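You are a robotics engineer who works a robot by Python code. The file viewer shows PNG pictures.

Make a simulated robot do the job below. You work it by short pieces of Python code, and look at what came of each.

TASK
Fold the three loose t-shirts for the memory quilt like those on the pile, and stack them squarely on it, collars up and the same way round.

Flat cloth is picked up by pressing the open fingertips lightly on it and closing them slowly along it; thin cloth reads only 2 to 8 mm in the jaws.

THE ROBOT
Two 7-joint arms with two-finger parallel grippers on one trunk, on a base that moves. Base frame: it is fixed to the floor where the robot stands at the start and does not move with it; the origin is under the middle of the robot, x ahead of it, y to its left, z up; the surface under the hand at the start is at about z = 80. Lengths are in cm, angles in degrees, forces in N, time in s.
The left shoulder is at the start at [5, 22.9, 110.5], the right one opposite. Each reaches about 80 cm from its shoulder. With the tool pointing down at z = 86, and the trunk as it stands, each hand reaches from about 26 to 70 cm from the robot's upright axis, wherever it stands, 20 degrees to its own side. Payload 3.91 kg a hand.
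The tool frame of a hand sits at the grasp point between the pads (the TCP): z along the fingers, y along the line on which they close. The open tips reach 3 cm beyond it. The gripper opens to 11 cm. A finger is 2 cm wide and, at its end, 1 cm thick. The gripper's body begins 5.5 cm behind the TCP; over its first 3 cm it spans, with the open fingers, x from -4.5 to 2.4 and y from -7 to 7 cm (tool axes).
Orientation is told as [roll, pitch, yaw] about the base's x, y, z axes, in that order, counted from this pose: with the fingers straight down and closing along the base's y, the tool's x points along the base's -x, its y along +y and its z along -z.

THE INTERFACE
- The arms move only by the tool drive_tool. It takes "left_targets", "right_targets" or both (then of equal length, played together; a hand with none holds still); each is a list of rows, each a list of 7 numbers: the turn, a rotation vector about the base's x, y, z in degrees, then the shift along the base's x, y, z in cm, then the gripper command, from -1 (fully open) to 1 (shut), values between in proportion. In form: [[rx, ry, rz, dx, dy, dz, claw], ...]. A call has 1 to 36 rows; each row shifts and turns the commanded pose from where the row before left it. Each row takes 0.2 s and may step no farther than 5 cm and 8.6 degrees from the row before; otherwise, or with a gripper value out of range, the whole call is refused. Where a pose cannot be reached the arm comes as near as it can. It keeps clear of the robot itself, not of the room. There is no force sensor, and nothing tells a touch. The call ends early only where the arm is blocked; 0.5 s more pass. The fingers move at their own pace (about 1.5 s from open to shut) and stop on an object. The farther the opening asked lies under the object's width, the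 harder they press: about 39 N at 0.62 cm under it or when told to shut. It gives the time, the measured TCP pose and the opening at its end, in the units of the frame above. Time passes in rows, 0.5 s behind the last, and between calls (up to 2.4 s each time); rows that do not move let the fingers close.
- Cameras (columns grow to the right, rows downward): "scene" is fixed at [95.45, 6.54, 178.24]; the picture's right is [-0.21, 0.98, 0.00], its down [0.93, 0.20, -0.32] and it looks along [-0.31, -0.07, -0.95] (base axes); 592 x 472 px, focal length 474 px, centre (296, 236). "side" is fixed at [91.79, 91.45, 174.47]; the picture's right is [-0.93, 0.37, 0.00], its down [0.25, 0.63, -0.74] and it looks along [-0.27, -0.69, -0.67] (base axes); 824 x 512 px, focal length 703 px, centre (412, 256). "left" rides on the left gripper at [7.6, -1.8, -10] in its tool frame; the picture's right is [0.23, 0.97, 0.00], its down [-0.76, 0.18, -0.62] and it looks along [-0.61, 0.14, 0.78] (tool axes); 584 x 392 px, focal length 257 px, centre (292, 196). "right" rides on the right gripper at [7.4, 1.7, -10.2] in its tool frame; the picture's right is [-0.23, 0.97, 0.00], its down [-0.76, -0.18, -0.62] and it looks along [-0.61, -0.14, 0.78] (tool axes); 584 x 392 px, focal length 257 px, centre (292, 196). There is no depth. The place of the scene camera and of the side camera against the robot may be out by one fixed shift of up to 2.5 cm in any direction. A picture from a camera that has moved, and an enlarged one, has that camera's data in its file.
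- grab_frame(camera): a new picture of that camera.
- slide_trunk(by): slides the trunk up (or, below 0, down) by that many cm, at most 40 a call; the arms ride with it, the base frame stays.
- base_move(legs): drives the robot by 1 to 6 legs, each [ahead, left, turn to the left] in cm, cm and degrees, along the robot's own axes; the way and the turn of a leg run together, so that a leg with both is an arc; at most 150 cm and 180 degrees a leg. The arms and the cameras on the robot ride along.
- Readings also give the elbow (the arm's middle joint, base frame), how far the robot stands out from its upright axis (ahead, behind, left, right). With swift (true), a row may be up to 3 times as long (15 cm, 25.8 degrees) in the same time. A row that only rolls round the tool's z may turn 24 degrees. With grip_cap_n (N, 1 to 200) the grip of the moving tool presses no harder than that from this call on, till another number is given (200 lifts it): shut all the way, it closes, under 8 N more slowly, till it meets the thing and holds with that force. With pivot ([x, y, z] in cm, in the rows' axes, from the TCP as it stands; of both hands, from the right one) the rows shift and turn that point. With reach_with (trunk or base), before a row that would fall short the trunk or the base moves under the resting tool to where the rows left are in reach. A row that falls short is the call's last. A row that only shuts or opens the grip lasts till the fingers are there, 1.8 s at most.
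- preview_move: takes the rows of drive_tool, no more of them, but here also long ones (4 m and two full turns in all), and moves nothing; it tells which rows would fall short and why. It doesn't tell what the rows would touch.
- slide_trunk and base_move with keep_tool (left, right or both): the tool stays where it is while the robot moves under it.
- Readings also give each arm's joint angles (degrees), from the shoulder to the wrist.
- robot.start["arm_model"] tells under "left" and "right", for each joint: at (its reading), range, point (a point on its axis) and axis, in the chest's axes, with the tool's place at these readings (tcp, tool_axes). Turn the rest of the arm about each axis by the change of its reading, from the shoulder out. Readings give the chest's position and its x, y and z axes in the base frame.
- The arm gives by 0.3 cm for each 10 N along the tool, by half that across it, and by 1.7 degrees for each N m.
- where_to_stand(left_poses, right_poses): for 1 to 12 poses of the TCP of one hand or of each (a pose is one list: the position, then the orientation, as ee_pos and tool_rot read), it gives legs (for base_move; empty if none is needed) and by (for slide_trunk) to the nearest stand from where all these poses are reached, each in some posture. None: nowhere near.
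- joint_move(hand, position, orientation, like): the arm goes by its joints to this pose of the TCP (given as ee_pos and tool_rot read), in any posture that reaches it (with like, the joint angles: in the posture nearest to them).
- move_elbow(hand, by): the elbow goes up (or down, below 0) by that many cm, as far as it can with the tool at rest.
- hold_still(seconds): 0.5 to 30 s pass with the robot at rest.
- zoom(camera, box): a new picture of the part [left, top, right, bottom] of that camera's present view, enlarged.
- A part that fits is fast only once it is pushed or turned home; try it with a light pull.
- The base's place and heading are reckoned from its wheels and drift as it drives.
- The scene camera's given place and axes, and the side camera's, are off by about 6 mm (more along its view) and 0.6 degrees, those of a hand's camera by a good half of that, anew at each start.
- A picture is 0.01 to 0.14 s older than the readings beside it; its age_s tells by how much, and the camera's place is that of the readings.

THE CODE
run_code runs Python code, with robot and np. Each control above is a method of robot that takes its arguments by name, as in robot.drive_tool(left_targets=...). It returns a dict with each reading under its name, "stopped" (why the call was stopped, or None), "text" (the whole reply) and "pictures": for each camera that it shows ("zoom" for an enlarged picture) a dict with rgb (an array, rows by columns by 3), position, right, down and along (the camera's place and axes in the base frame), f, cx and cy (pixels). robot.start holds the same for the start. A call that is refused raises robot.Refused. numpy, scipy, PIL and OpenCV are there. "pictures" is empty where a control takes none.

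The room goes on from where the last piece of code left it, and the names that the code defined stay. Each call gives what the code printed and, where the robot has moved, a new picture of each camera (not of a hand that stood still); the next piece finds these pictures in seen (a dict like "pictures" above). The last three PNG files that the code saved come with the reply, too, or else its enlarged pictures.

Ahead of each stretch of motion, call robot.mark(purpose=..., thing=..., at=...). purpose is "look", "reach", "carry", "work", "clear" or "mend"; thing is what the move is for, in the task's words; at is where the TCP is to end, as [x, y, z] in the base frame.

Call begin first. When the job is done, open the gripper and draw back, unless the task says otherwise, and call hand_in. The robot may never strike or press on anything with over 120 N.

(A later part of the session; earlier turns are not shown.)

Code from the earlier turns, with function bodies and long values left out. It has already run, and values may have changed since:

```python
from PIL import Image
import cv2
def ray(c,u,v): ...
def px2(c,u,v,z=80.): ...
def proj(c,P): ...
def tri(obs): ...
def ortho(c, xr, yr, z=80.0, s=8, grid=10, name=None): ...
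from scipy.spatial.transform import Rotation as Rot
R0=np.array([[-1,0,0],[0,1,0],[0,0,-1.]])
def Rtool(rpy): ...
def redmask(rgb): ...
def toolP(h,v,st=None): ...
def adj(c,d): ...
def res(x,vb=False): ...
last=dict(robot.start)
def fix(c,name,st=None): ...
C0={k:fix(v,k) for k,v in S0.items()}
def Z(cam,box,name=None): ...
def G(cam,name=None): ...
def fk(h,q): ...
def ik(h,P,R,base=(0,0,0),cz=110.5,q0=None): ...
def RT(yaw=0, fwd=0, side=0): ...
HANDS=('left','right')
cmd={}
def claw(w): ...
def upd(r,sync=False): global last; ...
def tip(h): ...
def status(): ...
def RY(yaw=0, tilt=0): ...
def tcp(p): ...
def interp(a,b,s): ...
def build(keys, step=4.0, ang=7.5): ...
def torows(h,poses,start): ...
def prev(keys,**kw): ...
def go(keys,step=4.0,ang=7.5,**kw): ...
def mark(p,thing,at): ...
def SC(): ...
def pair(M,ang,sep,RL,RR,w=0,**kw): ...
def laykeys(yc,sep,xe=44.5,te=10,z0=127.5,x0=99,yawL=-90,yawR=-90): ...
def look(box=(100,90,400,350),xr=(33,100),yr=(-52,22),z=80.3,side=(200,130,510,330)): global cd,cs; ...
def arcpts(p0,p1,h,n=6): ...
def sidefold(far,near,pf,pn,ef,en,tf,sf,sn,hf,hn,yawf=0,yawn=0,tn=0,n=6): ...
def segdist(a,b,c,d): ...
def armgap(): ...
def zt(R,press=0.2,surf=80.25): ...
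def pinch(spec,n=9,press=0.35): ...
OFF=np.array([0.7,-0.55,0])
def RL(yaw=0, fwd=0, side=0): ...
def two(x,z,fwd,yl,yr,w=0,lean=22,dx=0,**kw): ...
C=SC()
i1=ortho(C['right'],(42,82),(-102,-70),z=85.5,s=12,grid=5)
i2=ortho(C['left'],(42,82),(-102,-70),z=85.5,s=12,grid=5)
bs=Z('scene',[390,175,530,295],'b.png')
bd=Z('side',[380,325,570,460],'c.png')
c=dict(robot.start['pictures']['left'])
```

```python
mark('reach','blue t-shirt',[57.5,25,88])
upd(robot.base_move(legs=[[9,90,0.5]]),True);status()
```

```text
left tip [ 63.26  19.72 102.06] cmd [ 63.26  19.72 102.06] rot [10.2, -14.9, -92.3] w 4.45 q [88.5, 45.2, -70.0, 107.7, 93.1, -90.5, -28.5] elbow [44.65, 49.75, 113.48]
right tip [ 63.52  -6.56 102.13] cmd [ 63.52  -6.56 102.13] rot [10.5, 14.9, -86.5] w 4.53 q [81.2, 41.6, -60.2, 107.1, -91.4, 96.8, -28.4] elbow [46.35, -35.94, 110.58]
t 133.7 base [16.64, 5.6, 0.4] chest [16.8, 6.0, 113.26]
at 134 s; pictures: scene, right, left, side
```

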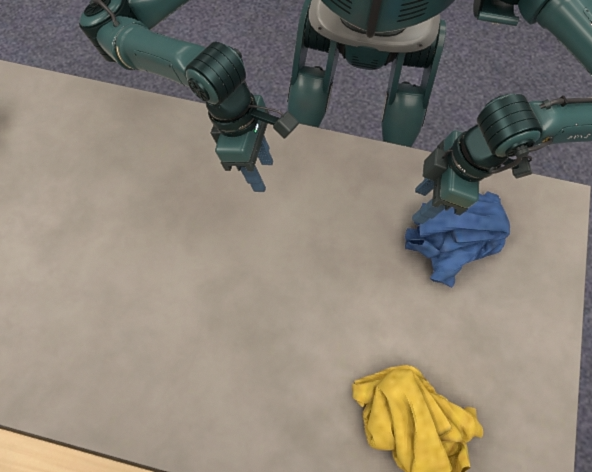

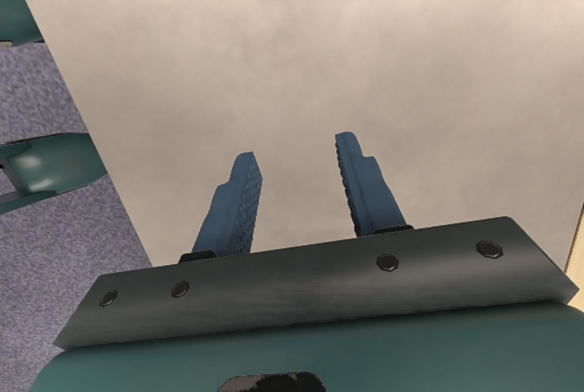

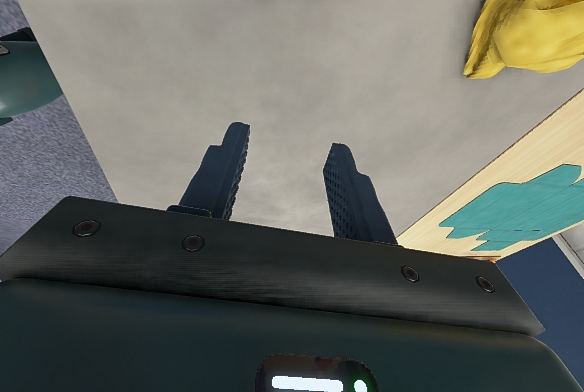

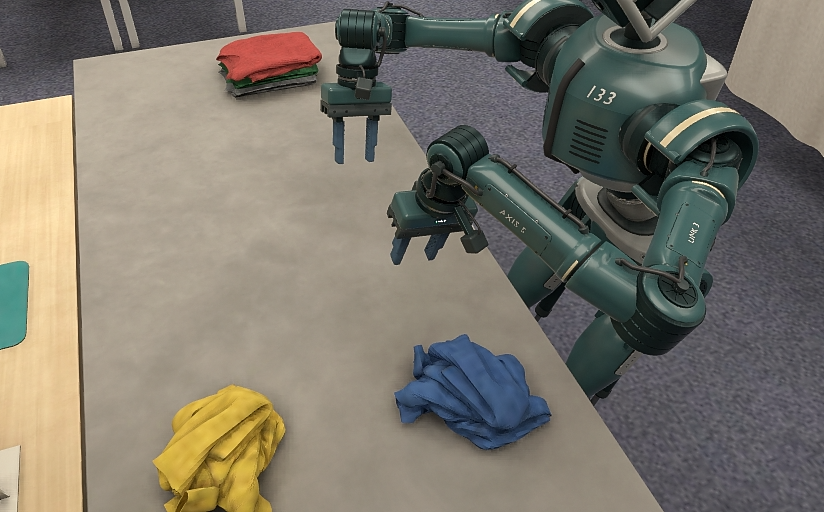

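```python
def fingerpts(h,s):
    w=last[h+'_gripper_width']/2
    A=np.array([[x,s*y,z] for x in(-1,1) for y in(w,w+0.9) for z in(0.6,3)]);B=np.array([[x,s*y,z] for x in(-1.1,1.1) for y in(w,w+1.5) for z in(-3,0.5)])
    R=Rtool(last[h+'_tool_rot']);p=np.array(last[h+'_ee_pos']);return [p+A@R.T,p+B@R.T]
def findoff(hands=HANDS,camsl=('scene','side'),show=True):
    data=[]
    for h in hands:
        for cn in camsl:
            u,v=proj(C0[cn],tip(h)-OFF-2*Rtool(last[h+'_tool_rot'])[:,2]);W,H=C0[cn]['rgb'].shape[1::-1]
            if not(35<u<W-35 and 30<v<H-30):continue
            c=Z(cn,[int(u-35),int(v-30),int(u+35),int(v+30)]);r=c['rgb'].astype(float)
            m=((r[...,2]>1.3*r[...,0])&(r[...,2]>1.12*r[...,1])&(r[...,2]<2.0*r[...,0]+25)).astype(np.float32)
            data.append((h,cn,c,cv2.resize(m,None,fx=.25,fy=.25,interpolation=cv2.INTER_AREA)))
    def rend(h,c,o,sc,shape):
        im=np.zeros(shape,np.uint8)
        for s in(-1,1):
            for P in fingerpts(h,s): cv2.fillConvexPoly(im,cv2.convexHull(np.round((proj(c,P-o)*sc-.5)*16).astype(np.int32)),1,shift=4)
        return im
    def score(o): return sum((rend(h,c,o,.25,m.shape)*(m-.5)).sum() for h,cn,c,m in data)
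    best=np.array(OFF,float)
    for rg,st in((3,.5),(.6,.1)):
        cand=[best+[a,b,0] for a in np.arange(-rg,rg+.01,st) for b in np.arange(-rg,rg+.01,st)];best=max(cand,key=score)
    if show:
        ims=[]
        for h,cn,c,m in data:
            im=c['rgb'].copy();cc,_=cv2.findContours(rend(h,c,best,1,im.shape[:2]),cv2.RETR_EXTERNAL,cv2.CHAIN_APPROX_NONE);cv2.drawContours(im,cc,-1,(255,255,0),2);ims.append(cv2.resize(im,(320,256)))
        Image.fromarray(np.hstack(ims)).save('off.png')
    return best.round(2)
OFF=findoff();print(OFF)
```

```text
[0.9  0.15 0.  ]
at 134 s; pictures: off.png
```

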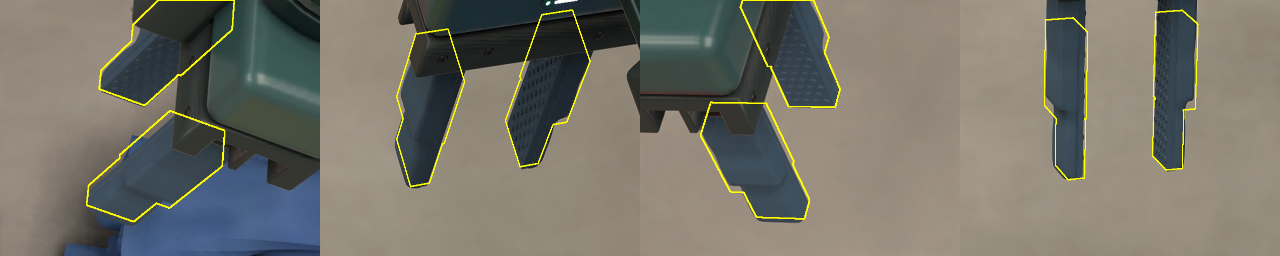

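```python
A=np.array([54.1,23.4,85.0])+OFF
mark('reach','blue t-shirt hem corner',A+[0.6,1,2])
go([{'left':(A+[2,0,9],RL(-90,0,0),4.2)},{'left':(A+[0.6,1.0,2.5],None,4.2),'n':2}]);status()
a=Z('left',[150,20,450,240],'a.png')
```

```text
left tip [55.59 24.69 87.51] cmd [55.6  24.55 87.5 ] rot [0.1, 0.2, -89.9] w 4.16 q [78.4, 50.4, -83.5, 119.6, 82.1, -91.5, -21.7] elbow [42.28, 51.8, 109.2]
right tip [ 63.52  -6.54 102.16] cmd [ 63.52  -6.56 102.13] rot [10.5, 14.9, -86.5] w 4.53 q [81.5, 41.5, -60.0, 106.9, -91.1, 97.1, -28.4] elbow [46.44, -36.26, 110.36]
t 135.1 base [16.64, 5.61, 0.4] chest [16.8, 6.05, 113.12]
at 135 s; pictures: scene, left, side, a.png
```

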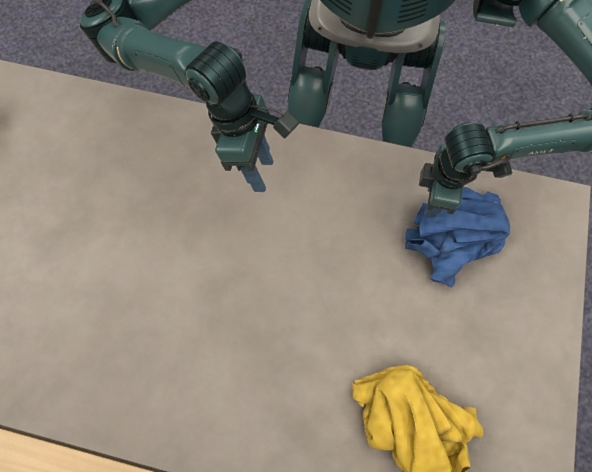

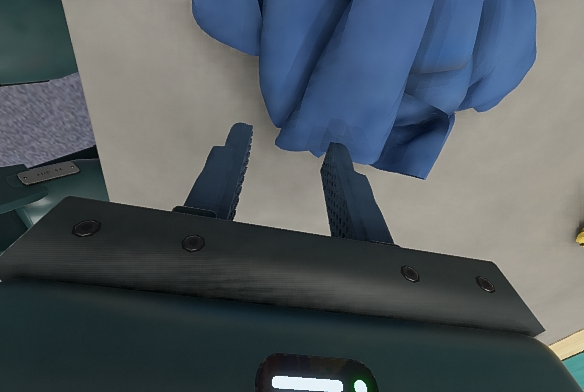

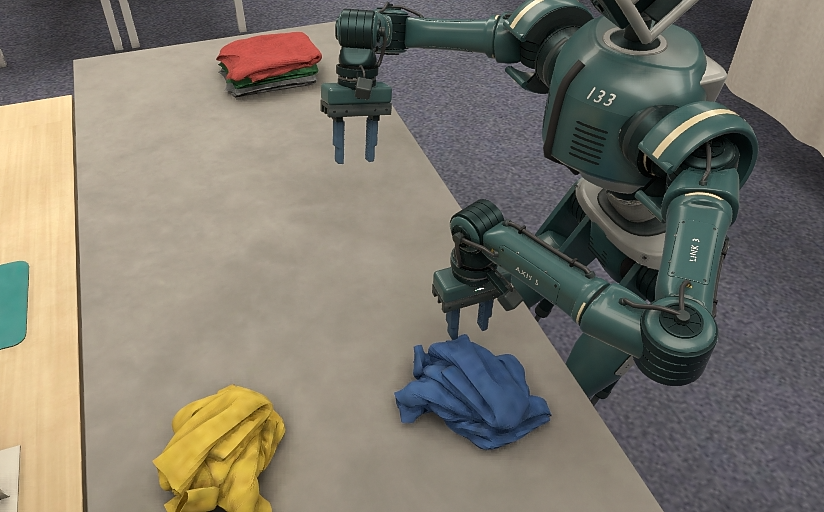

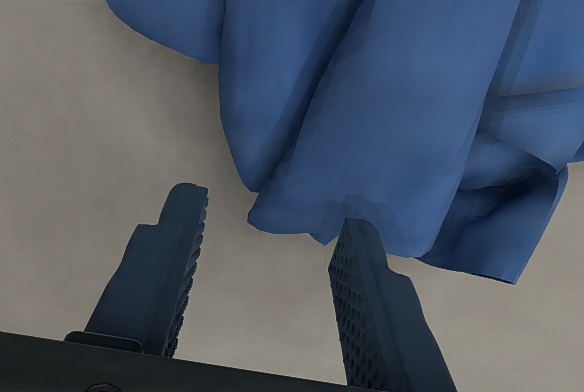

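```python
print(px2(a,250,222,85))
P=np.array([55.5,24.8,83.2])
go([{'left':(P,None,4.2),'n':3},{'left':(P+[0.8,0,0],None,0),'n':6},{'left':(None,None,0)}]);status()
mark('carry','blue t-shirt (lift it to hang)',[70,12,140])
go([{'left':(P+[1,3,12],None,0)}],step=3);status()
```

```text
[55.07250931 23.66084936 85.        ]
left tip [56.32 24.87 83.29] cmd [56.3 24.8 83.2] rot [0.0, 0.1, -89.9] w 0.58 q [73.7, 49.5, -85.9, 116.1, 76.8, -87.2, -23.8] elbow [42.3, 51.67, 107.14]
right tip [ 63.53  -6.53 102.13] cmd [ 63.52  -6.56 102.13] rot [10.5, 14.9, -86.5] w 4.53 q [81.5, 41.5, -60.1, 106.9, -91.2, 97.0, -28.4] elbow [46.44, -36.26, 110.36]
t 137.2 base [16.64, 5.61, 0.4] chest [16.8, 6.04, 113.12]
left tip [56.45 27.95 95.21] cmd [56.5 27.8 95.2] rot [0.0, 0.1, -89.9] w 0.58 q [86.6, 54.7, -77.5, 117.8, 92.7, -99.4, -27.3] elbow [41.08, 53.25, 112.13]
right tip [ 63.53  -6.53 102.14] cmd [ 63.52  -6.56 102.13] rot [10.5, 14.9, -86.5] w 4.53 q [81.6, 41.4, -60.0, 106.8, -91.0, 97.2, -28.4] elbow [46.46, -36.14, 110.29]
t 138.7 base [16.64, 5.61, 0.4] chest [16.87, 6.01, 112.82]
at 139 s; pictures: scene, left, side
```

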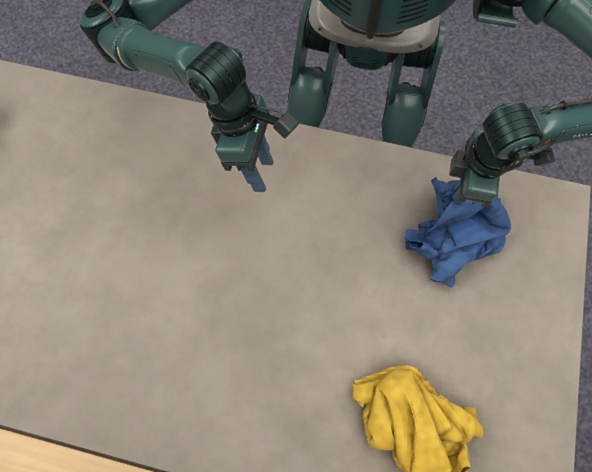

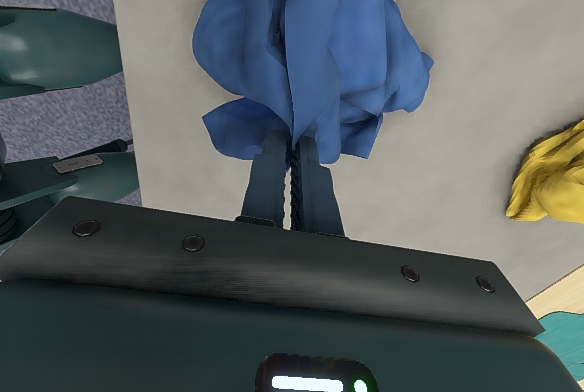

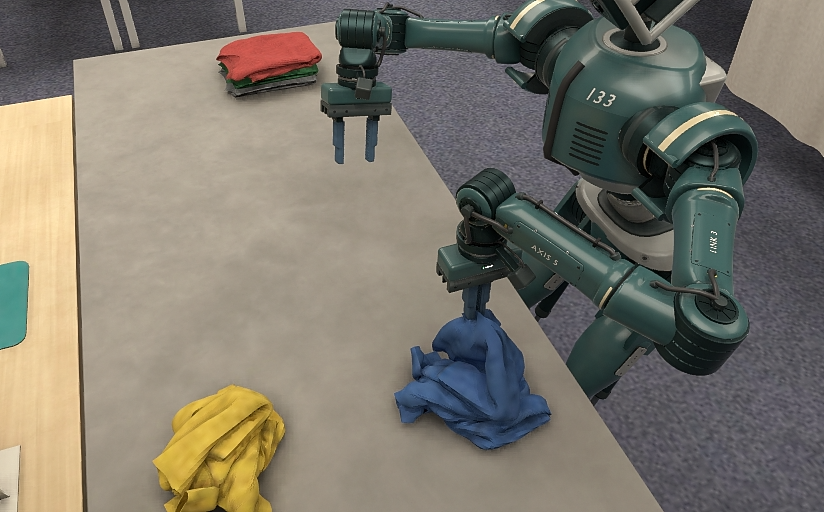

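```python
upd(robot.slide_trunk(by=12),True)
keys=[{'left':((62,26,125),RL(-90,35,-10),0),'right':((58,-18,113),RL(-90,40,25),8)},
      {'left':((70,16,143),RL(-90,70,-15),0),'right':((58,-16,116),RL(-90,75,20),8)}]
r=prev(keys)
if 'every row' in r['text']: go(keys,step=4);status()
```

```text
11 rows: right hand would fall short: row 8, 9, 10, 11 (row 8: joint 4 at its end (1 is at the shoulder); short by 0.5 cm and 6.0 degrees; the last pose is in reach with the trunk moved by -20.0 cm; with reach_with the robot looks for a place from which the rows are in reach)
at 141 s; pictures: scene, right, left, side
```

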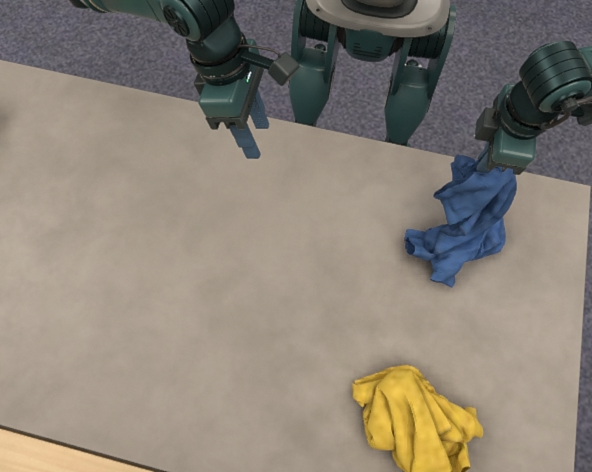

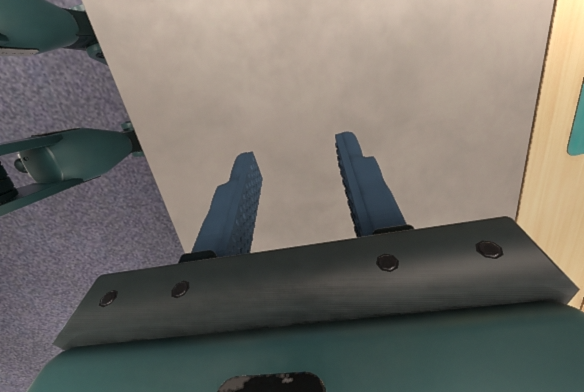

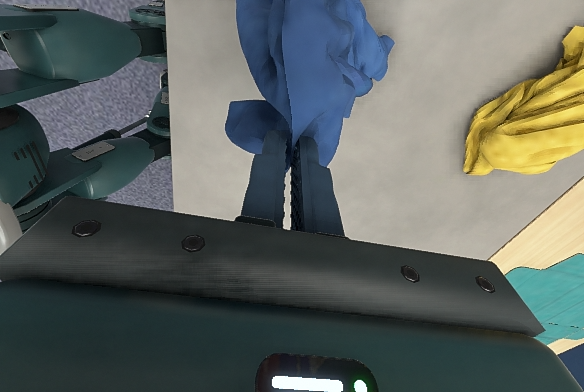

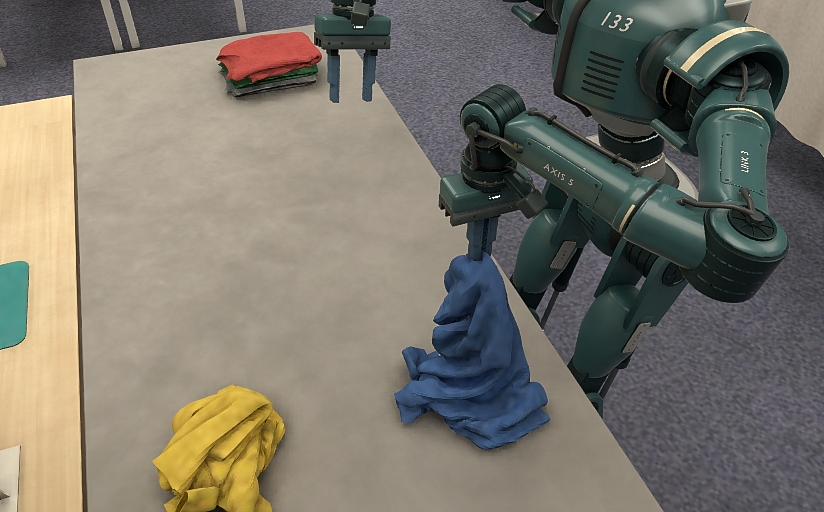

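```python
def RD(az=0,fwd=0,yaw=0):
    return Rot.from_euler('z',az,degrees=True).as_matrix()@Rot.from_euler('y',-fwd,degrees=True).as_matrix()@Rot.from_euler('z',yaw,degrees=True).as_matrix()@R0
keys=[{'left':((62,26,125),RL(-90,35,-10),0),'right':((65,-12,114),RD(45,40,-130),8)},
      {'left':((70,16,143),RL(-90,70,-15),0),'right':((66,-14,116),RD(55,70,-130),8)}]
r=prev(keys)
if 'every row' in r['text']: go(keys,step=4);status()
```

```text
11 rows: every row is in reach
left tip [ 70.08  16.01 142.95] cmd [ 70.  16. 143.] rot [70.5, -4.8, -104.2] w 0.38 q [109.6, 38.0, -62.6, 109.2, 59.6, -81.3, -30.7] elbow [45.2, 46.49, 134.88]
right tip [ 65.76 -14.01 115.93] cmd [ 66. -14. 116.] rot [64.5, 37.0, -51.2] w 8.07 q [43.4, 78.0, -41.5, 117.7, -61.8, 32.3, -87.4] elbow [28.56, -46.61, 120.6]
t 145.9 base [16.64, 5.61, 0.4] chest [16.79, 5.98, 125.14]
at 146 s; pictures: scene, right, left, side
```

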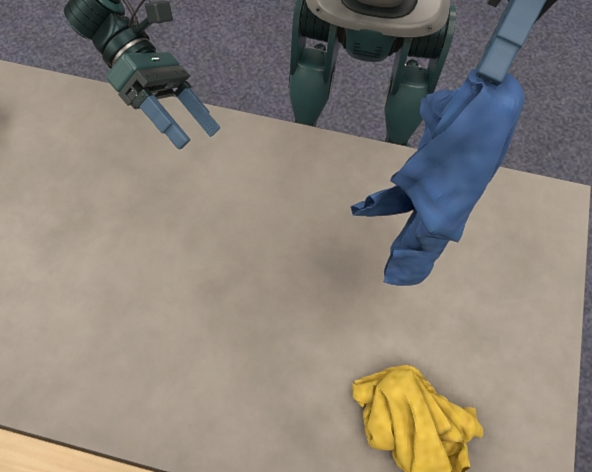

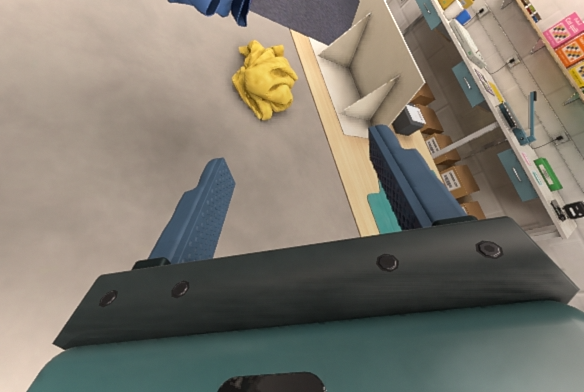

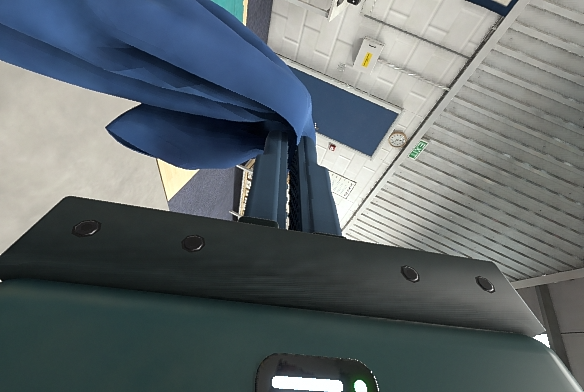

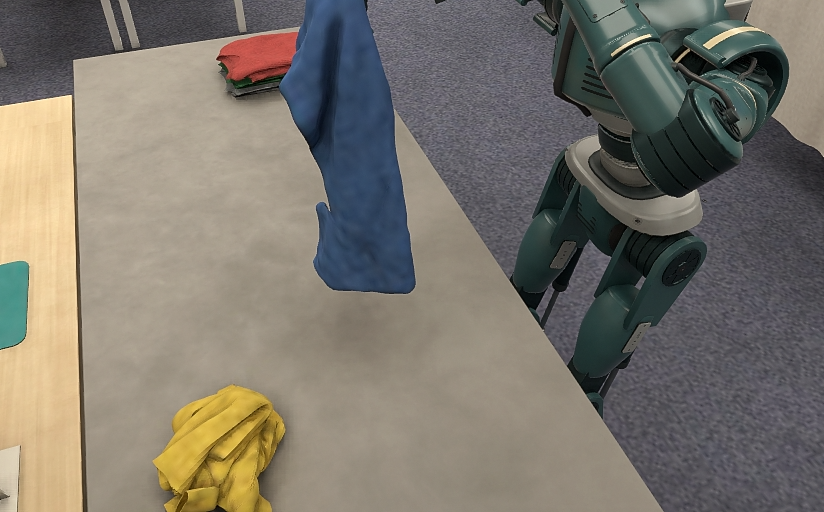

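```python
a=Z('scene',[330,40,560,300],'a.png');b=Z('side',[230,0,470,310],'b.png');c=Z('left',[0,0,340,220],'c.png')
```

```text
at 149 s; pictures: a.png, b.png, c.png
```

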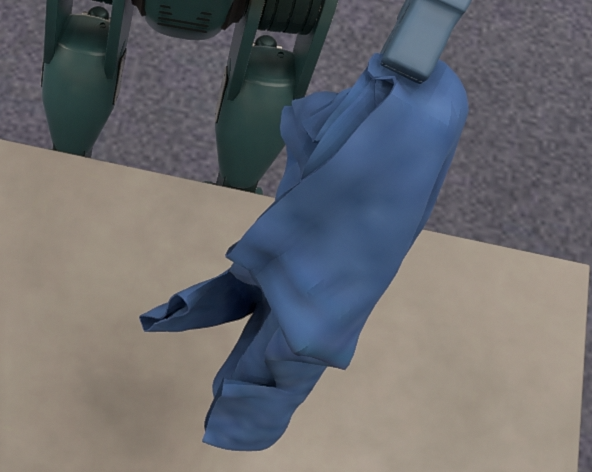

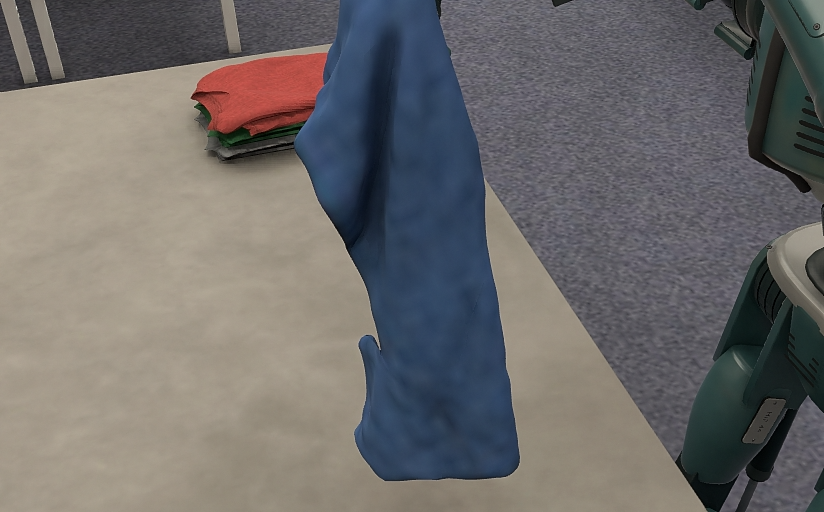

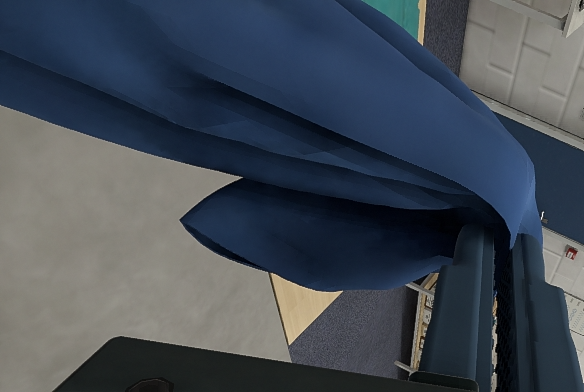

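```python
print(tri([(a,346,367),(b,295,147)]),tri([(a,205,440),(b,362,337)]),tri([(a,270,448),(b,385,479)]))
mark('reach','blue t-shirt second hem corner',[74,-5,118])
for k in[RD(85,85,-90),RD(75,85,-60),RD(65,70,0),RD(65,85,-30)]:
    r=prev([{'right':((72,-12,118),k,8)}])
```

```text
(array([ 78.54560378,  18.03454326, 132.26534843]), [[0.8, -4.3], [-2.8, 1.6]]) (array([ 76.47171959,  14.20664001, 110.97075431]), [[6.4, -29.5], [-25.0, 11.0]]) (array([ 75.45014631,  20.99013179, 100.95943092]), [[0.7, -4.6], [-4.1, 2.0]])
8 rows: every row is in reach
11 rows: every row is in reach
18 rows: right hand would fall short: row 13, 14, 15, 16, 17, 18 (row 13: joint 7 at its end (1 is at the shoulder); short by 0.4 cm and 8.0 degrees; another posture of the arm reaches the last pose; with reach_with the robot looks for a place from which the rows are in reach)
14 rows: right hand would fall short: row 12, 13, 14 (row 12: joint 7 at its end (1 is at the shoulder); short by 0.5 cm and 7.0 degrees; another posture of the arm reaches the last pose; with reach_with the robot looks for a place from which the rows are in reach)
at 149 s; pictures: scene, side
```

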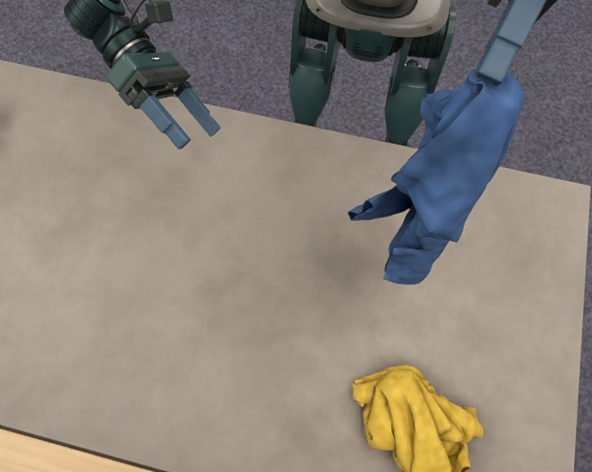

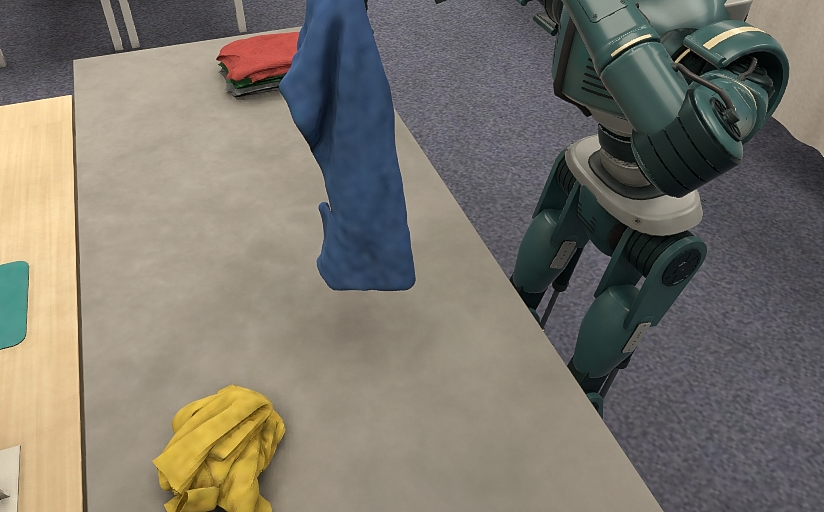

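```python
go([{'right':((76,-12,119),RD(95,88,-90),8)}]);status()
c=Z('right',[60,0,520,260]);Image.fromarray(np.rot90(c['rgb'],1)).resize((588,876),Image.BICUBIC).save('c.png')
```

```text
left tip [ 70.06  16.03 142.92] cmd [ 70.  16. 143.] rot [70.5, -4.9, -104.0] w 0.38 q [109.6, 38.0, -62.6, 109.2, 59.7, -81.3, -30.7] elbow [45.2, 46.49, 134.88]
right tip [ 75.76 -12.04 119.03] cmd [ 76. -12. 119.] rot [87.8, -0.2, 5.2] w 8.07 q [67.5, 29.7, -34.5, 40.6, -47.0, 98.4, -170.4] elbow [48.2, -30.77, 116.16]
t 153.8 base [16.64, 5.61, 0.4] chest [16.79, 6.01, 125.13]
at 154 s; pictures: scene, right, side, c.png
```

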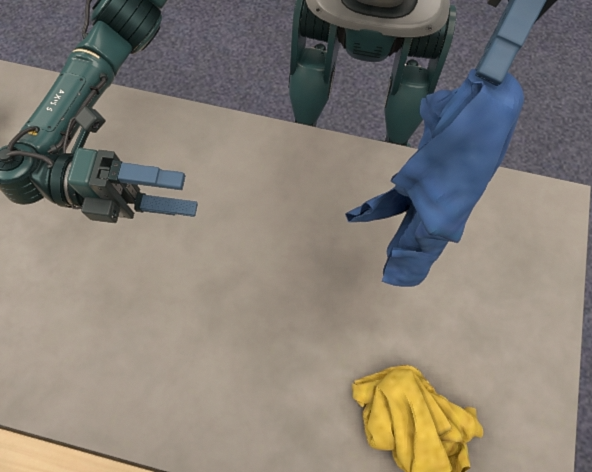

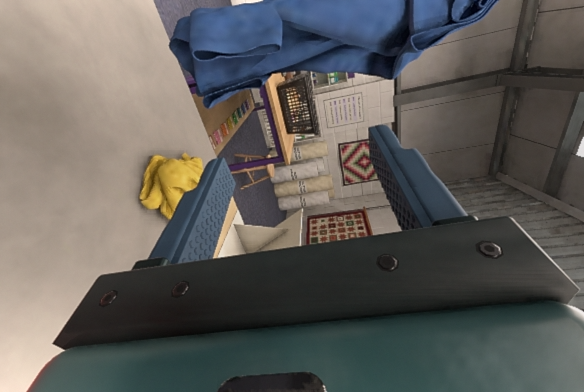

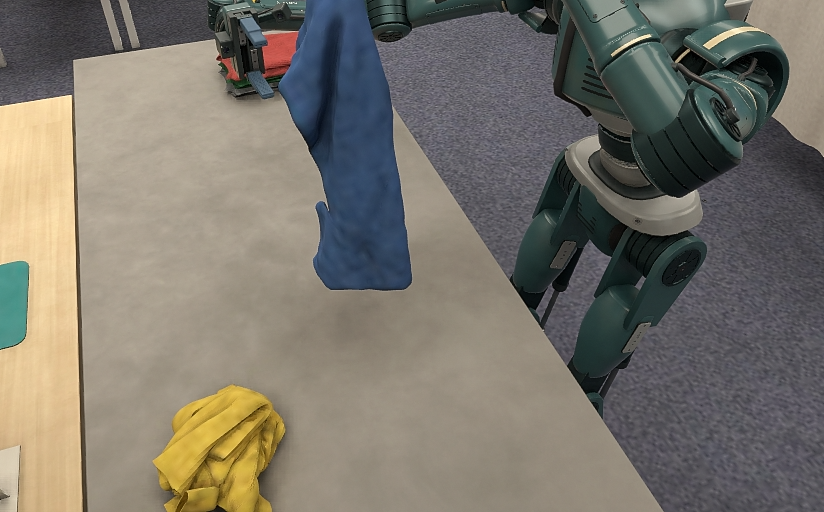

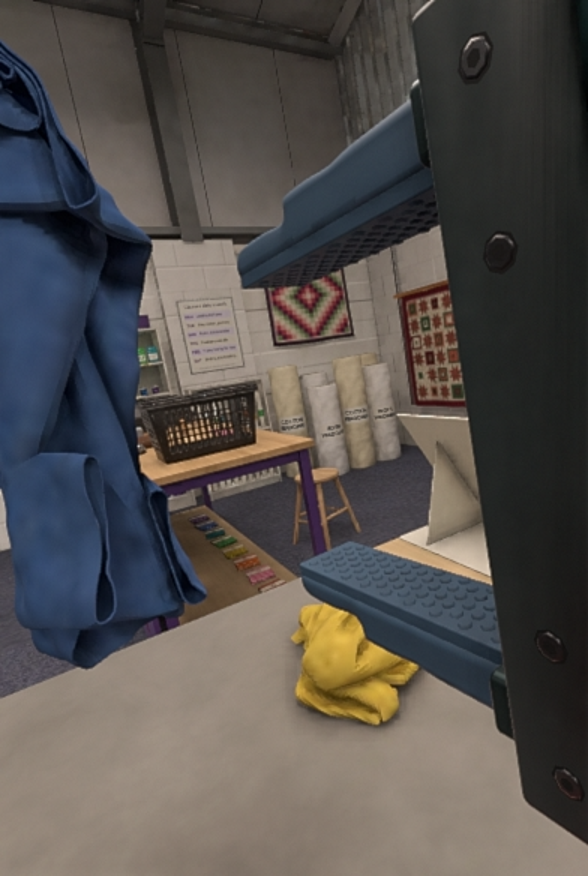

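```python
c=Z('right',[150,0,320,115]);Image.fromarray(np.rot90(c['rgb'],1)).resize((588,876),Image.BICUBIC).save('c.png')
a=Z('scene',[335,175,465,295],'a.png');b=Z('side',[290,175,440,305],'b.png')
```

```text
at 155 s; pictures: c.png, a.png, b.png
```

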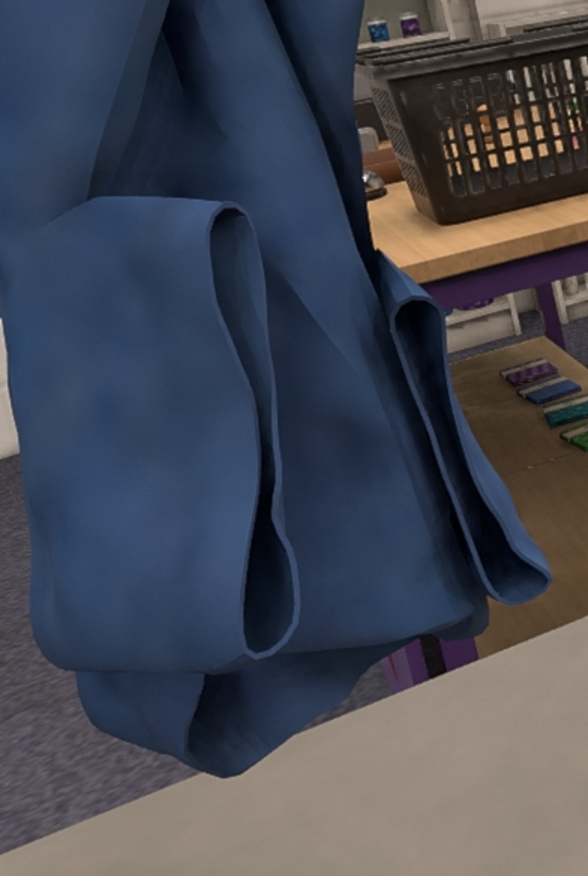

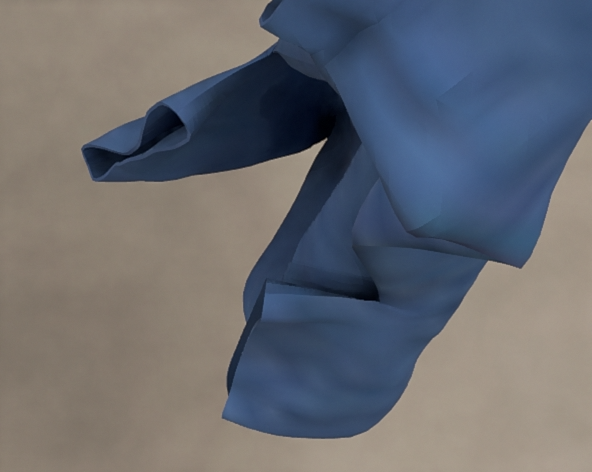

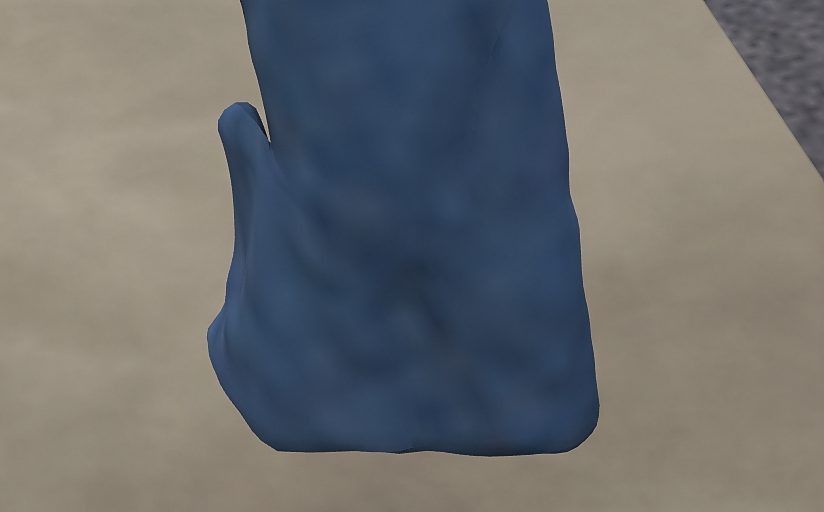

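```python
def un(x,y): return (584-y/1.5,x/1.5)
for nm,pc,pa in[('S1 top',(228,205),(168,115)),('S1 bot',(262,655),(90,168)),('S1 armpit',(92,198),(278,48)),('S2 top',(415,298),(265,282)),('S2 bot',(540,590),(224,415))]:
    print(nm,tri([(c,*un(*pc)),(a,*pa)]))
print('low',tri([(c,*un(235,778)),(b,575,448)]),tri([(c,*un(235,778)),(b,400,452)]),tri([(c,*un(480,630)),(b,275,450)]),tri([(c,*un(80,700)),(b,595,425)]))
c2=Z('right',[160,10,225,100]);Image.fromarray(np.clip(np.rot90(c2['rgb'],1)*1.8,0,255).astype(np.uint8)).resize((588,876),Image.BICUBIC).save('c.png')
```

```text
S1 top (array([ 70.73898895,  10.18651967, 116.85781814]), [[2.1, -14.5], [-3.8, 12.7]])
S1 bot (array([ 69.18976366,   8.27633583, 106.78133891]), [[-0.2, -11.1], [-2.9, 8.0]])
S1 armpit (array([ 68.00922749,  13.35870662, 117.44059401]), [[3.4, -19.7], [-4.1, 17.5]])
S2 top (array([ 74.61791285,  14.71431804, 112.68915686]), [[1.4, -16.2], [-7.2, 16.6]])
S2 bot (array([ 76.611291  ,  15.43892411, 102.47748196]), [[-0.1, -6.1], [-3.2, 5.9]])
low (array([66.08260485, 21.93925386, 97.88117079]), [[-7.2, -45.6], [-45.1, 18.2]]) (array([69.17553909, 19.54514632, 98.19534542]), [[6.8, 31.6], [31.4, -12.1]]) (array([75.36909346, 19.59465684, 99.98170169]), [[-0.8, -2.8], [-3.3, 0.6]]) (array([ 64.31609353,  23.73205697, 100.9941621 ]), [[-0.4, -4.4], [-3.9, 2.0]])
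at 155 s; pictures: c.png
```

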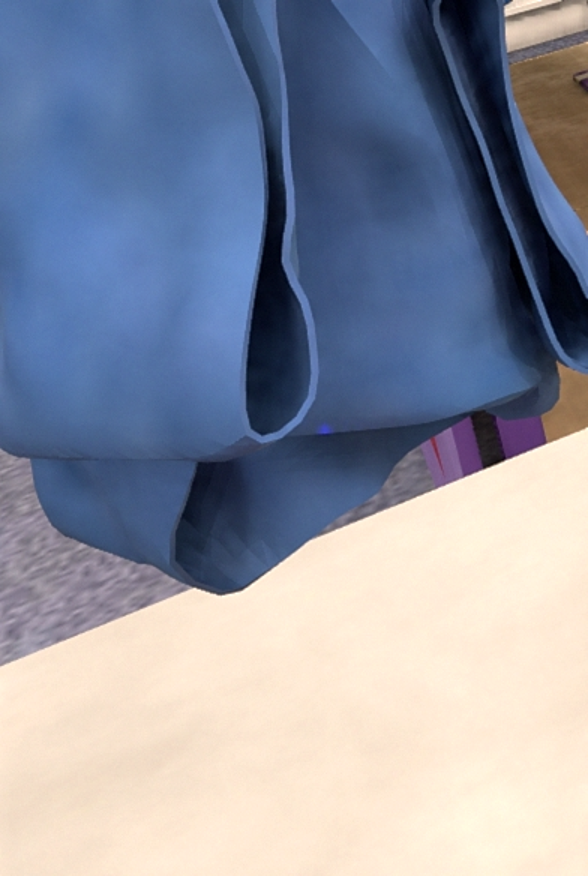

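```python
def rb(c):
    o=dict(c);o['position']=np.array(c['position'])+OFF;return o
def trace(c1,pts1,c2,poly2):
    P2=np.vstack([np.linspace(poly2[i],poly2[i+1],30) for i in range(len(poly2)-1)])
    for p in pts1:
        best=min((tri([(c1,*p),(c2,*q)])+(q,) for q in P2),key=lambda t:np.abs(t[1]).sum())
        print(p,best[0].round(1),best[1],best[2].round(0))
print(tri([(c,*un(262,655)),(rb(a),90,172)]))
trace(rb(a),[(140,180),(185,178),(250,166),(310,152),(330,138)],c,[un(262,655),un(200,672),un(70,668),un(38,655),un(30,620),un(25,500)])
trace(rb(b),[(598,410),(590,440),(565,452),(500,455),(410,450)],c,[un(30,620),un(38,655),un(75,672),un(80,705),un(120,738),un(190,760),un(235,778),un(330,710),un(390,655)])
```

```text
(array([ 69.62967849,   8.53913274, 106.47281228]), [[0.1, 4.7], [1.3, -3.6]])
(140, 180) [ 69.4  10.5 105.7] [[0.1, -0.3], [0.0, 0.2]] [147. 172.]
(185, 178) [ 68.7  12.3 105.1] [[-0.1, 0.1], [0.0, -0.3]] [141. 152.]
(250, 166) [ 67.4  14.8 104.4] [[0.1, -0.5], [0.0, 0.5]] [137. 112.]
(310, 152) [ 66.2  17.2 104. ] [[-0.2, 0.5], [0.0, -0.7]] [138.  80.]
(330, 138) [ 65.4  17.9 104.1] [[0.1, -0.5], [0.0, 0.5]] [138.  56.]
(598, 410) [ 64.6  23.  100.9] [[-0.1, 0.0], [-0.0, -0.2]] [111.  57.]
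(590, 440) [65.  23.3 99.7] [[0.0, -0.0], [-0.0, -0.2]] [97. 74.]
(565, 452) [65.9 22.9 99. ] [[-0.0, 0.0], [-0.0, -0.2]] [86. 99.]
(500, 455) [67.8 21.1 97.8] [[0.0, -0.0], [-0.0, -0.1]] [ 66. 155.]
(410, 450) [71.2 20.7 99. ] [[0.3, -0.1], [0.0, 0.1]] [118. 228.]
at 155 s; pictures: none, as the robot has not moved
```

```python
Rz=lambda a:Rot.from_euler('z',a,degrees=True).as_matrix()
Lk=((66,12,146),Rz(-40)@cmd['left'][1],0)
keys=[{'left':Lk,'right':((58,-12,110),RD(70,95,-180),5)}]
prev(keys)
k2=[{'right':((63,12,109),RD(72,100,-180),5)},{'right':((63,4,115),RD(65,85,-270),0),'left':((66,30,125),None,0)},{'right':((66,-8,130),RD(55,70,-360),0)}]
prev(keys+k2)
```

```text
13 rows: every row is in reach
46 rows: every row is in reach
at 155 s; pictures: scene, side
```

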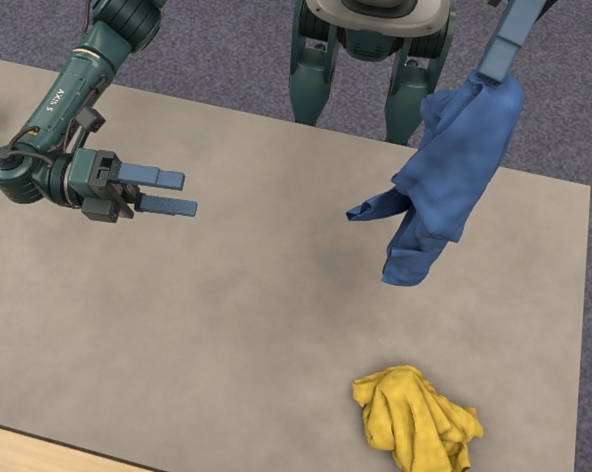

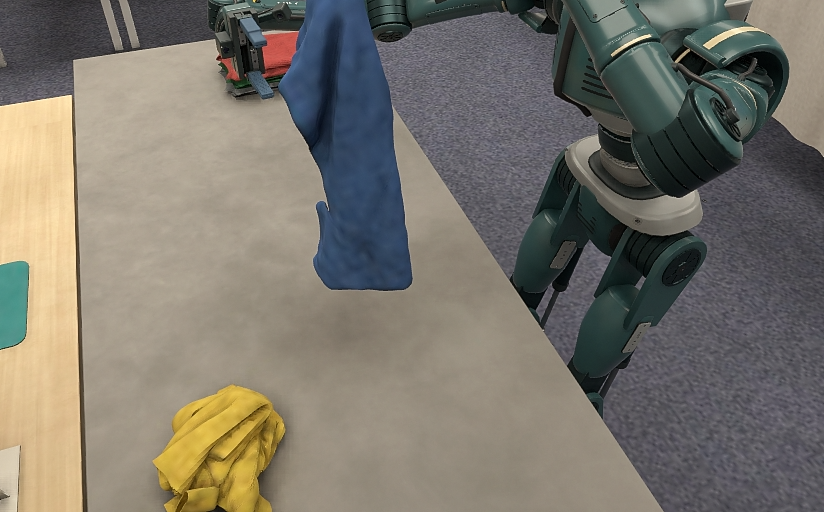

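```python
mark('reach','blue t-shirt sleeve at the shoulder edge',[62,10,109])
go(keys);robot.hold_still(seconds=2.0);status()
a=Z('scene',[290,110,450,270],'a.png');c=Z('right',[170,0,430,180],'c.png')
```

```text
left tip [ 66.06  12.   146.02] cmd [ 66.  12. 146.] rot [70.7, -4.7, -144.0] w 0.38 q [101.0, 39.8, -48.5, 98.2, 96.1, -66.1, -73.9] elbow [45.55, 47.8, 131.3]
right tip [ 57.64 -11.94 109.92] cmd [ 58. -12. 110.] rot [-177.6, 85.3, 72.4] w 4.99 q [1.3, 71.6, -23.2, 113.7, -5.9, 42.4, -112.3] elbow [24.31, -46.04, 114.78]
t 158.3 base [16.64, 5.61, 0.4] chest [16.89, 5.97, 125.35]
at 160 s; pictures: scene, right, left, side, a.png, c.png
```

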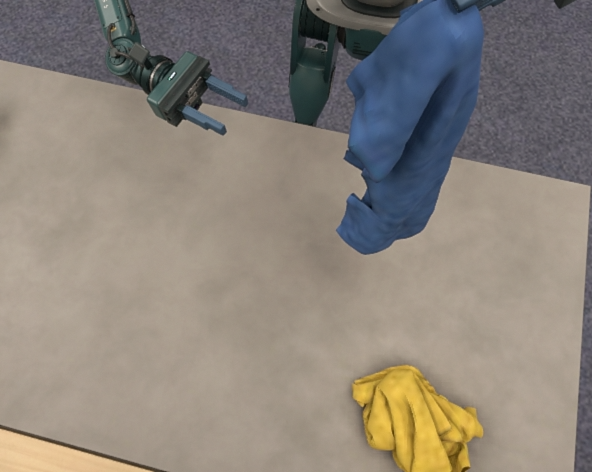

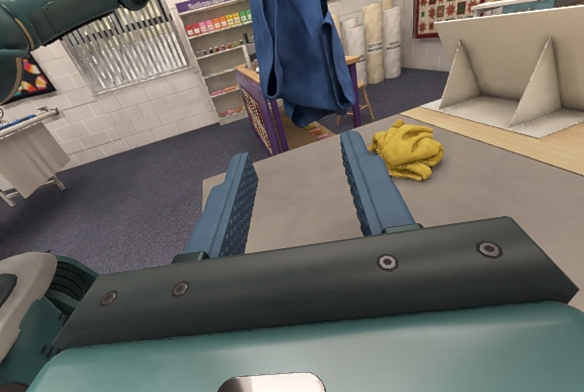

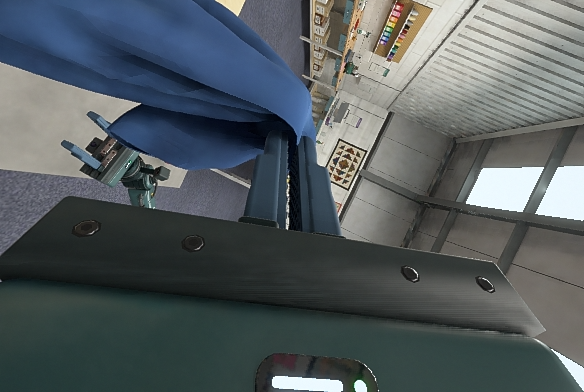

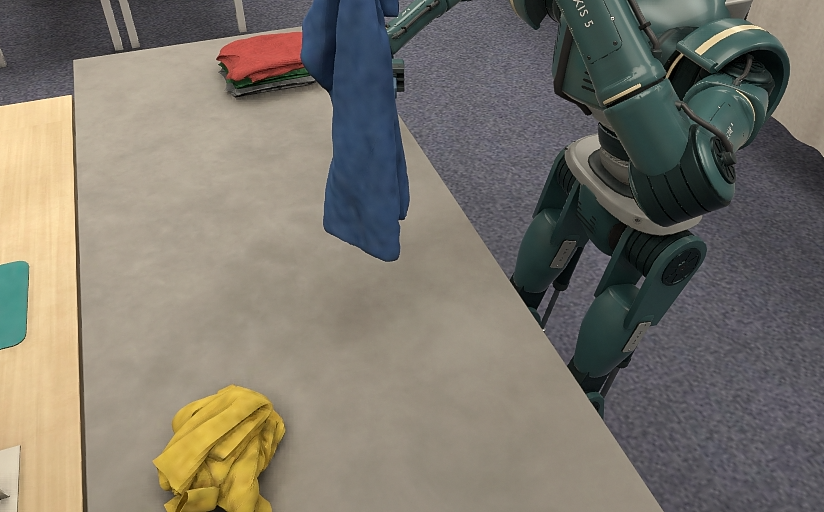

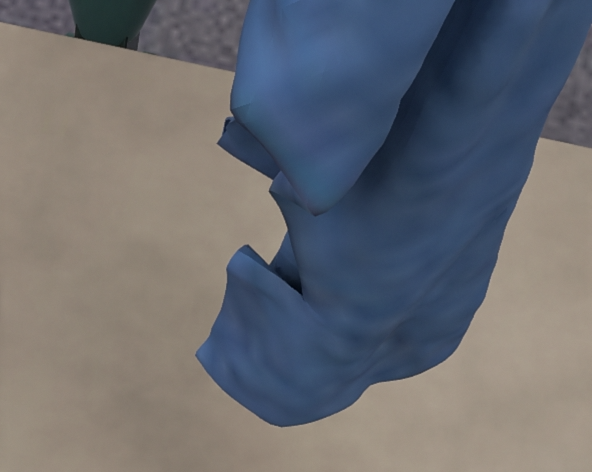

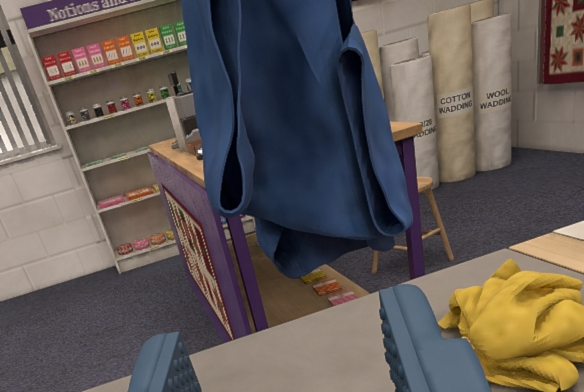

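```python
print(tri([(c,232,216),(rb(a),219,143)]))
trace(rb(a),[(245,161),(272,176)],c,[(232,216),(222,212),(215,200),(205,170)])
d=ray(c,225,214);print(np.degrees(np.arctan2(d[1],d[0])),c['position'])
for P in[(69.6,8.5,106.5),(67.4,14.8,104.4),(65.4,17.9,104.1)]:
    Q=Rz(-40)@(np.array(P)-[70,16,143])+[66,12,146];print(Q.round(1),proj(c,Q).round(0),proj(rb(a),Q).round(0))
```

```text
(array([ 61.14904562,   6.15631749, 109.50583177]), [[3.8, 1.0], [1.9, -3.7]])
(245, 161) [ 61.6   7.7 109.1] [[2.9, -5.7], [5.7, 1.4]] [232. 216.]
(272, 176) [ 61.9   9.2 108.8] [[3.2, -6.3], [6.0, 1.5]] [232. 216.]
79.28044272413952 [ 54.73320539 -24.90878905 116.1385914 ]
[ 60.9   6.5 109.5] [230. 218.] [229. 136.]
[ 63.2  12.8 107.4] [249. 224.] [333. 216.]
[ 63.7  16.4 107.1] [242. 218.] [400. 240.]
at 160 s; pictures: none, as the robot has not moved
```

```python
Rg=RD(76,98,-180);T=np.array([63.0,14.0,109.0])
go([{'right':(T-14*Rg[:,2],Rg,6)},{'right':(T,Rg,6),'step':3}]);status()
c=Z('right',[150,0,450,220],'c.png')
```

```text
left tip [ 66.05  12.   146.02] cmd [ 66.  12. 146.] rot [70.7, -4.7, -144.0] w 0.38 q [101.0, 39.8, -48.5, 98.2, 96.1, -66.1, -73.9] elbow [45.92, 48.06, 131.34]
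right tip [ 62.85  13.81 109.07] cmd [ 63.  14. 109.] rot [-179.7, 82.0, 76.4] w 6.04 q [38.0, 31.4, -59.4, 101.5, -33.5, 19.9, -96.1] elbow [39.84, -31.37, 104.53]
t 162.5 base [16.64, 5.61, 0.4] chest [16.89, 5.98, 125.34]
at 162 s; pictures: scene, right, side, c.png
```

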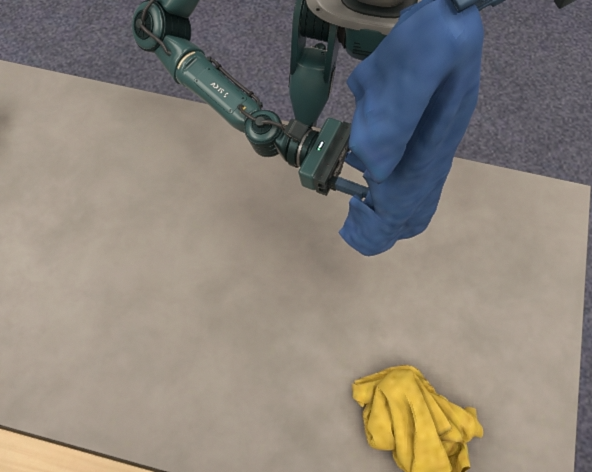

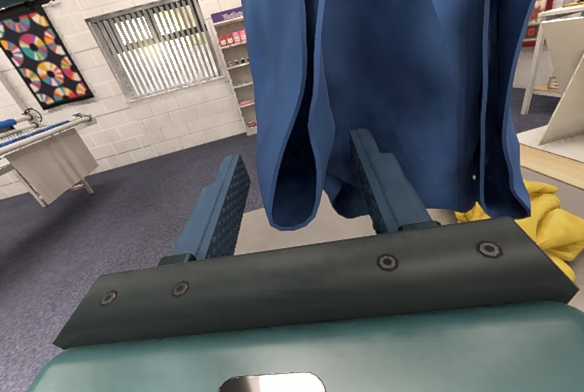

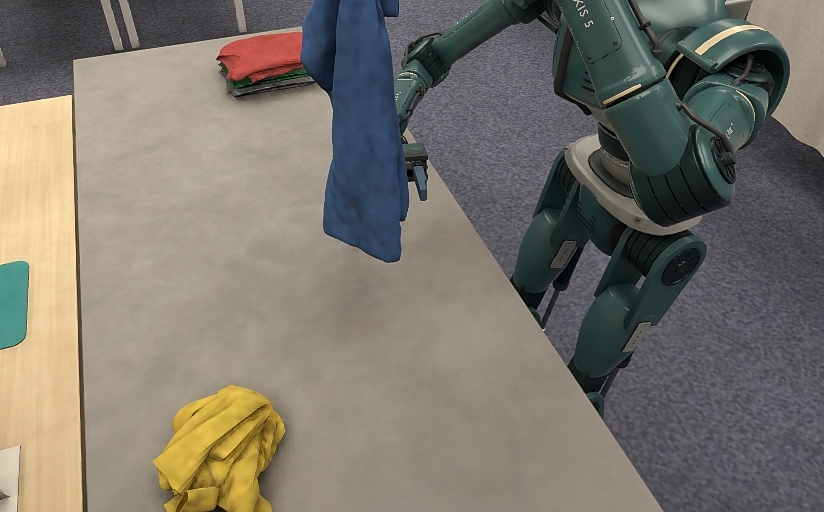

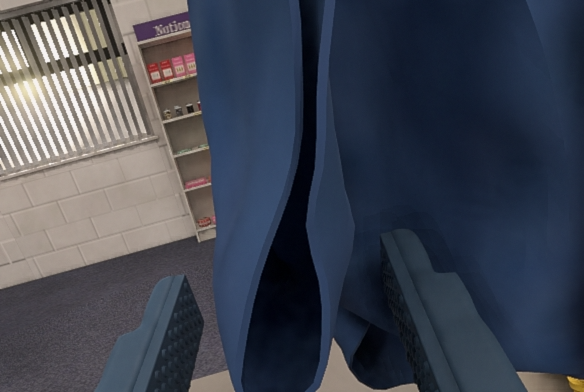

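```python
go([{'right':(T+[0.1,0.3,0.3],None,0),'n':5},{'right':(None,None,0)}]);print(last['right_gripper_width'])
RLa=cmd['left'][1]
keys=[{'right':((62,7,114),RD(74,95,-215),0),'left':((73,15,138),RLa,0)},
      {'right':((61,0,122),RD(70,88,-270),0),'left':((78,14,127),Rz(-30)@RL(-90,60,-15),0)},
      {'right':((62,-4,131),RD(65,80,-320),0),'left':((77,14,118),Rz(-30)@RL(-90,55,-15),0)},
      {'right':((64,-3,138),RD(60,70,-360),0),'left':((73,15,114),Rz(-30)@RL(-90,55,-15),0)}]
r=prev(keys,ang=8.4)
if last['right_gripper_width']>0.1 and 'every row' in r['text']:
    mark('work','blue t-shirt (turn it upright)',[64,-3,138]);go(keys,ang=8.4);status()
```

```text
0.3
25 rows: every row is in reach
left tip [ 72.94  15.04 113.93] cmd [ 73.  15. 114.] rot [56.1, -8.7, -132.6] w 0.38 q [71.1, 49.2, -64.4, 108.0, 74.7, -48.0, -71.4] elbow [42.22, 51.54, 118.83]
right tip [ 63.88  -2.98 137.97] cmd [ 64.  -3. 138.] rot [0.0, -70.2, 59.9] w 0.3 q [164.9, 47.5, -145.0, 111.4, 1.4, 26.0, 127.2] elbow [29.23, -39.06, 145.78]
t 175.9 base [16.64, 5.61, 0.4] chest [16.86, 6.09, 125.23]
at 176 s; pictures: scene, right, left, side
```

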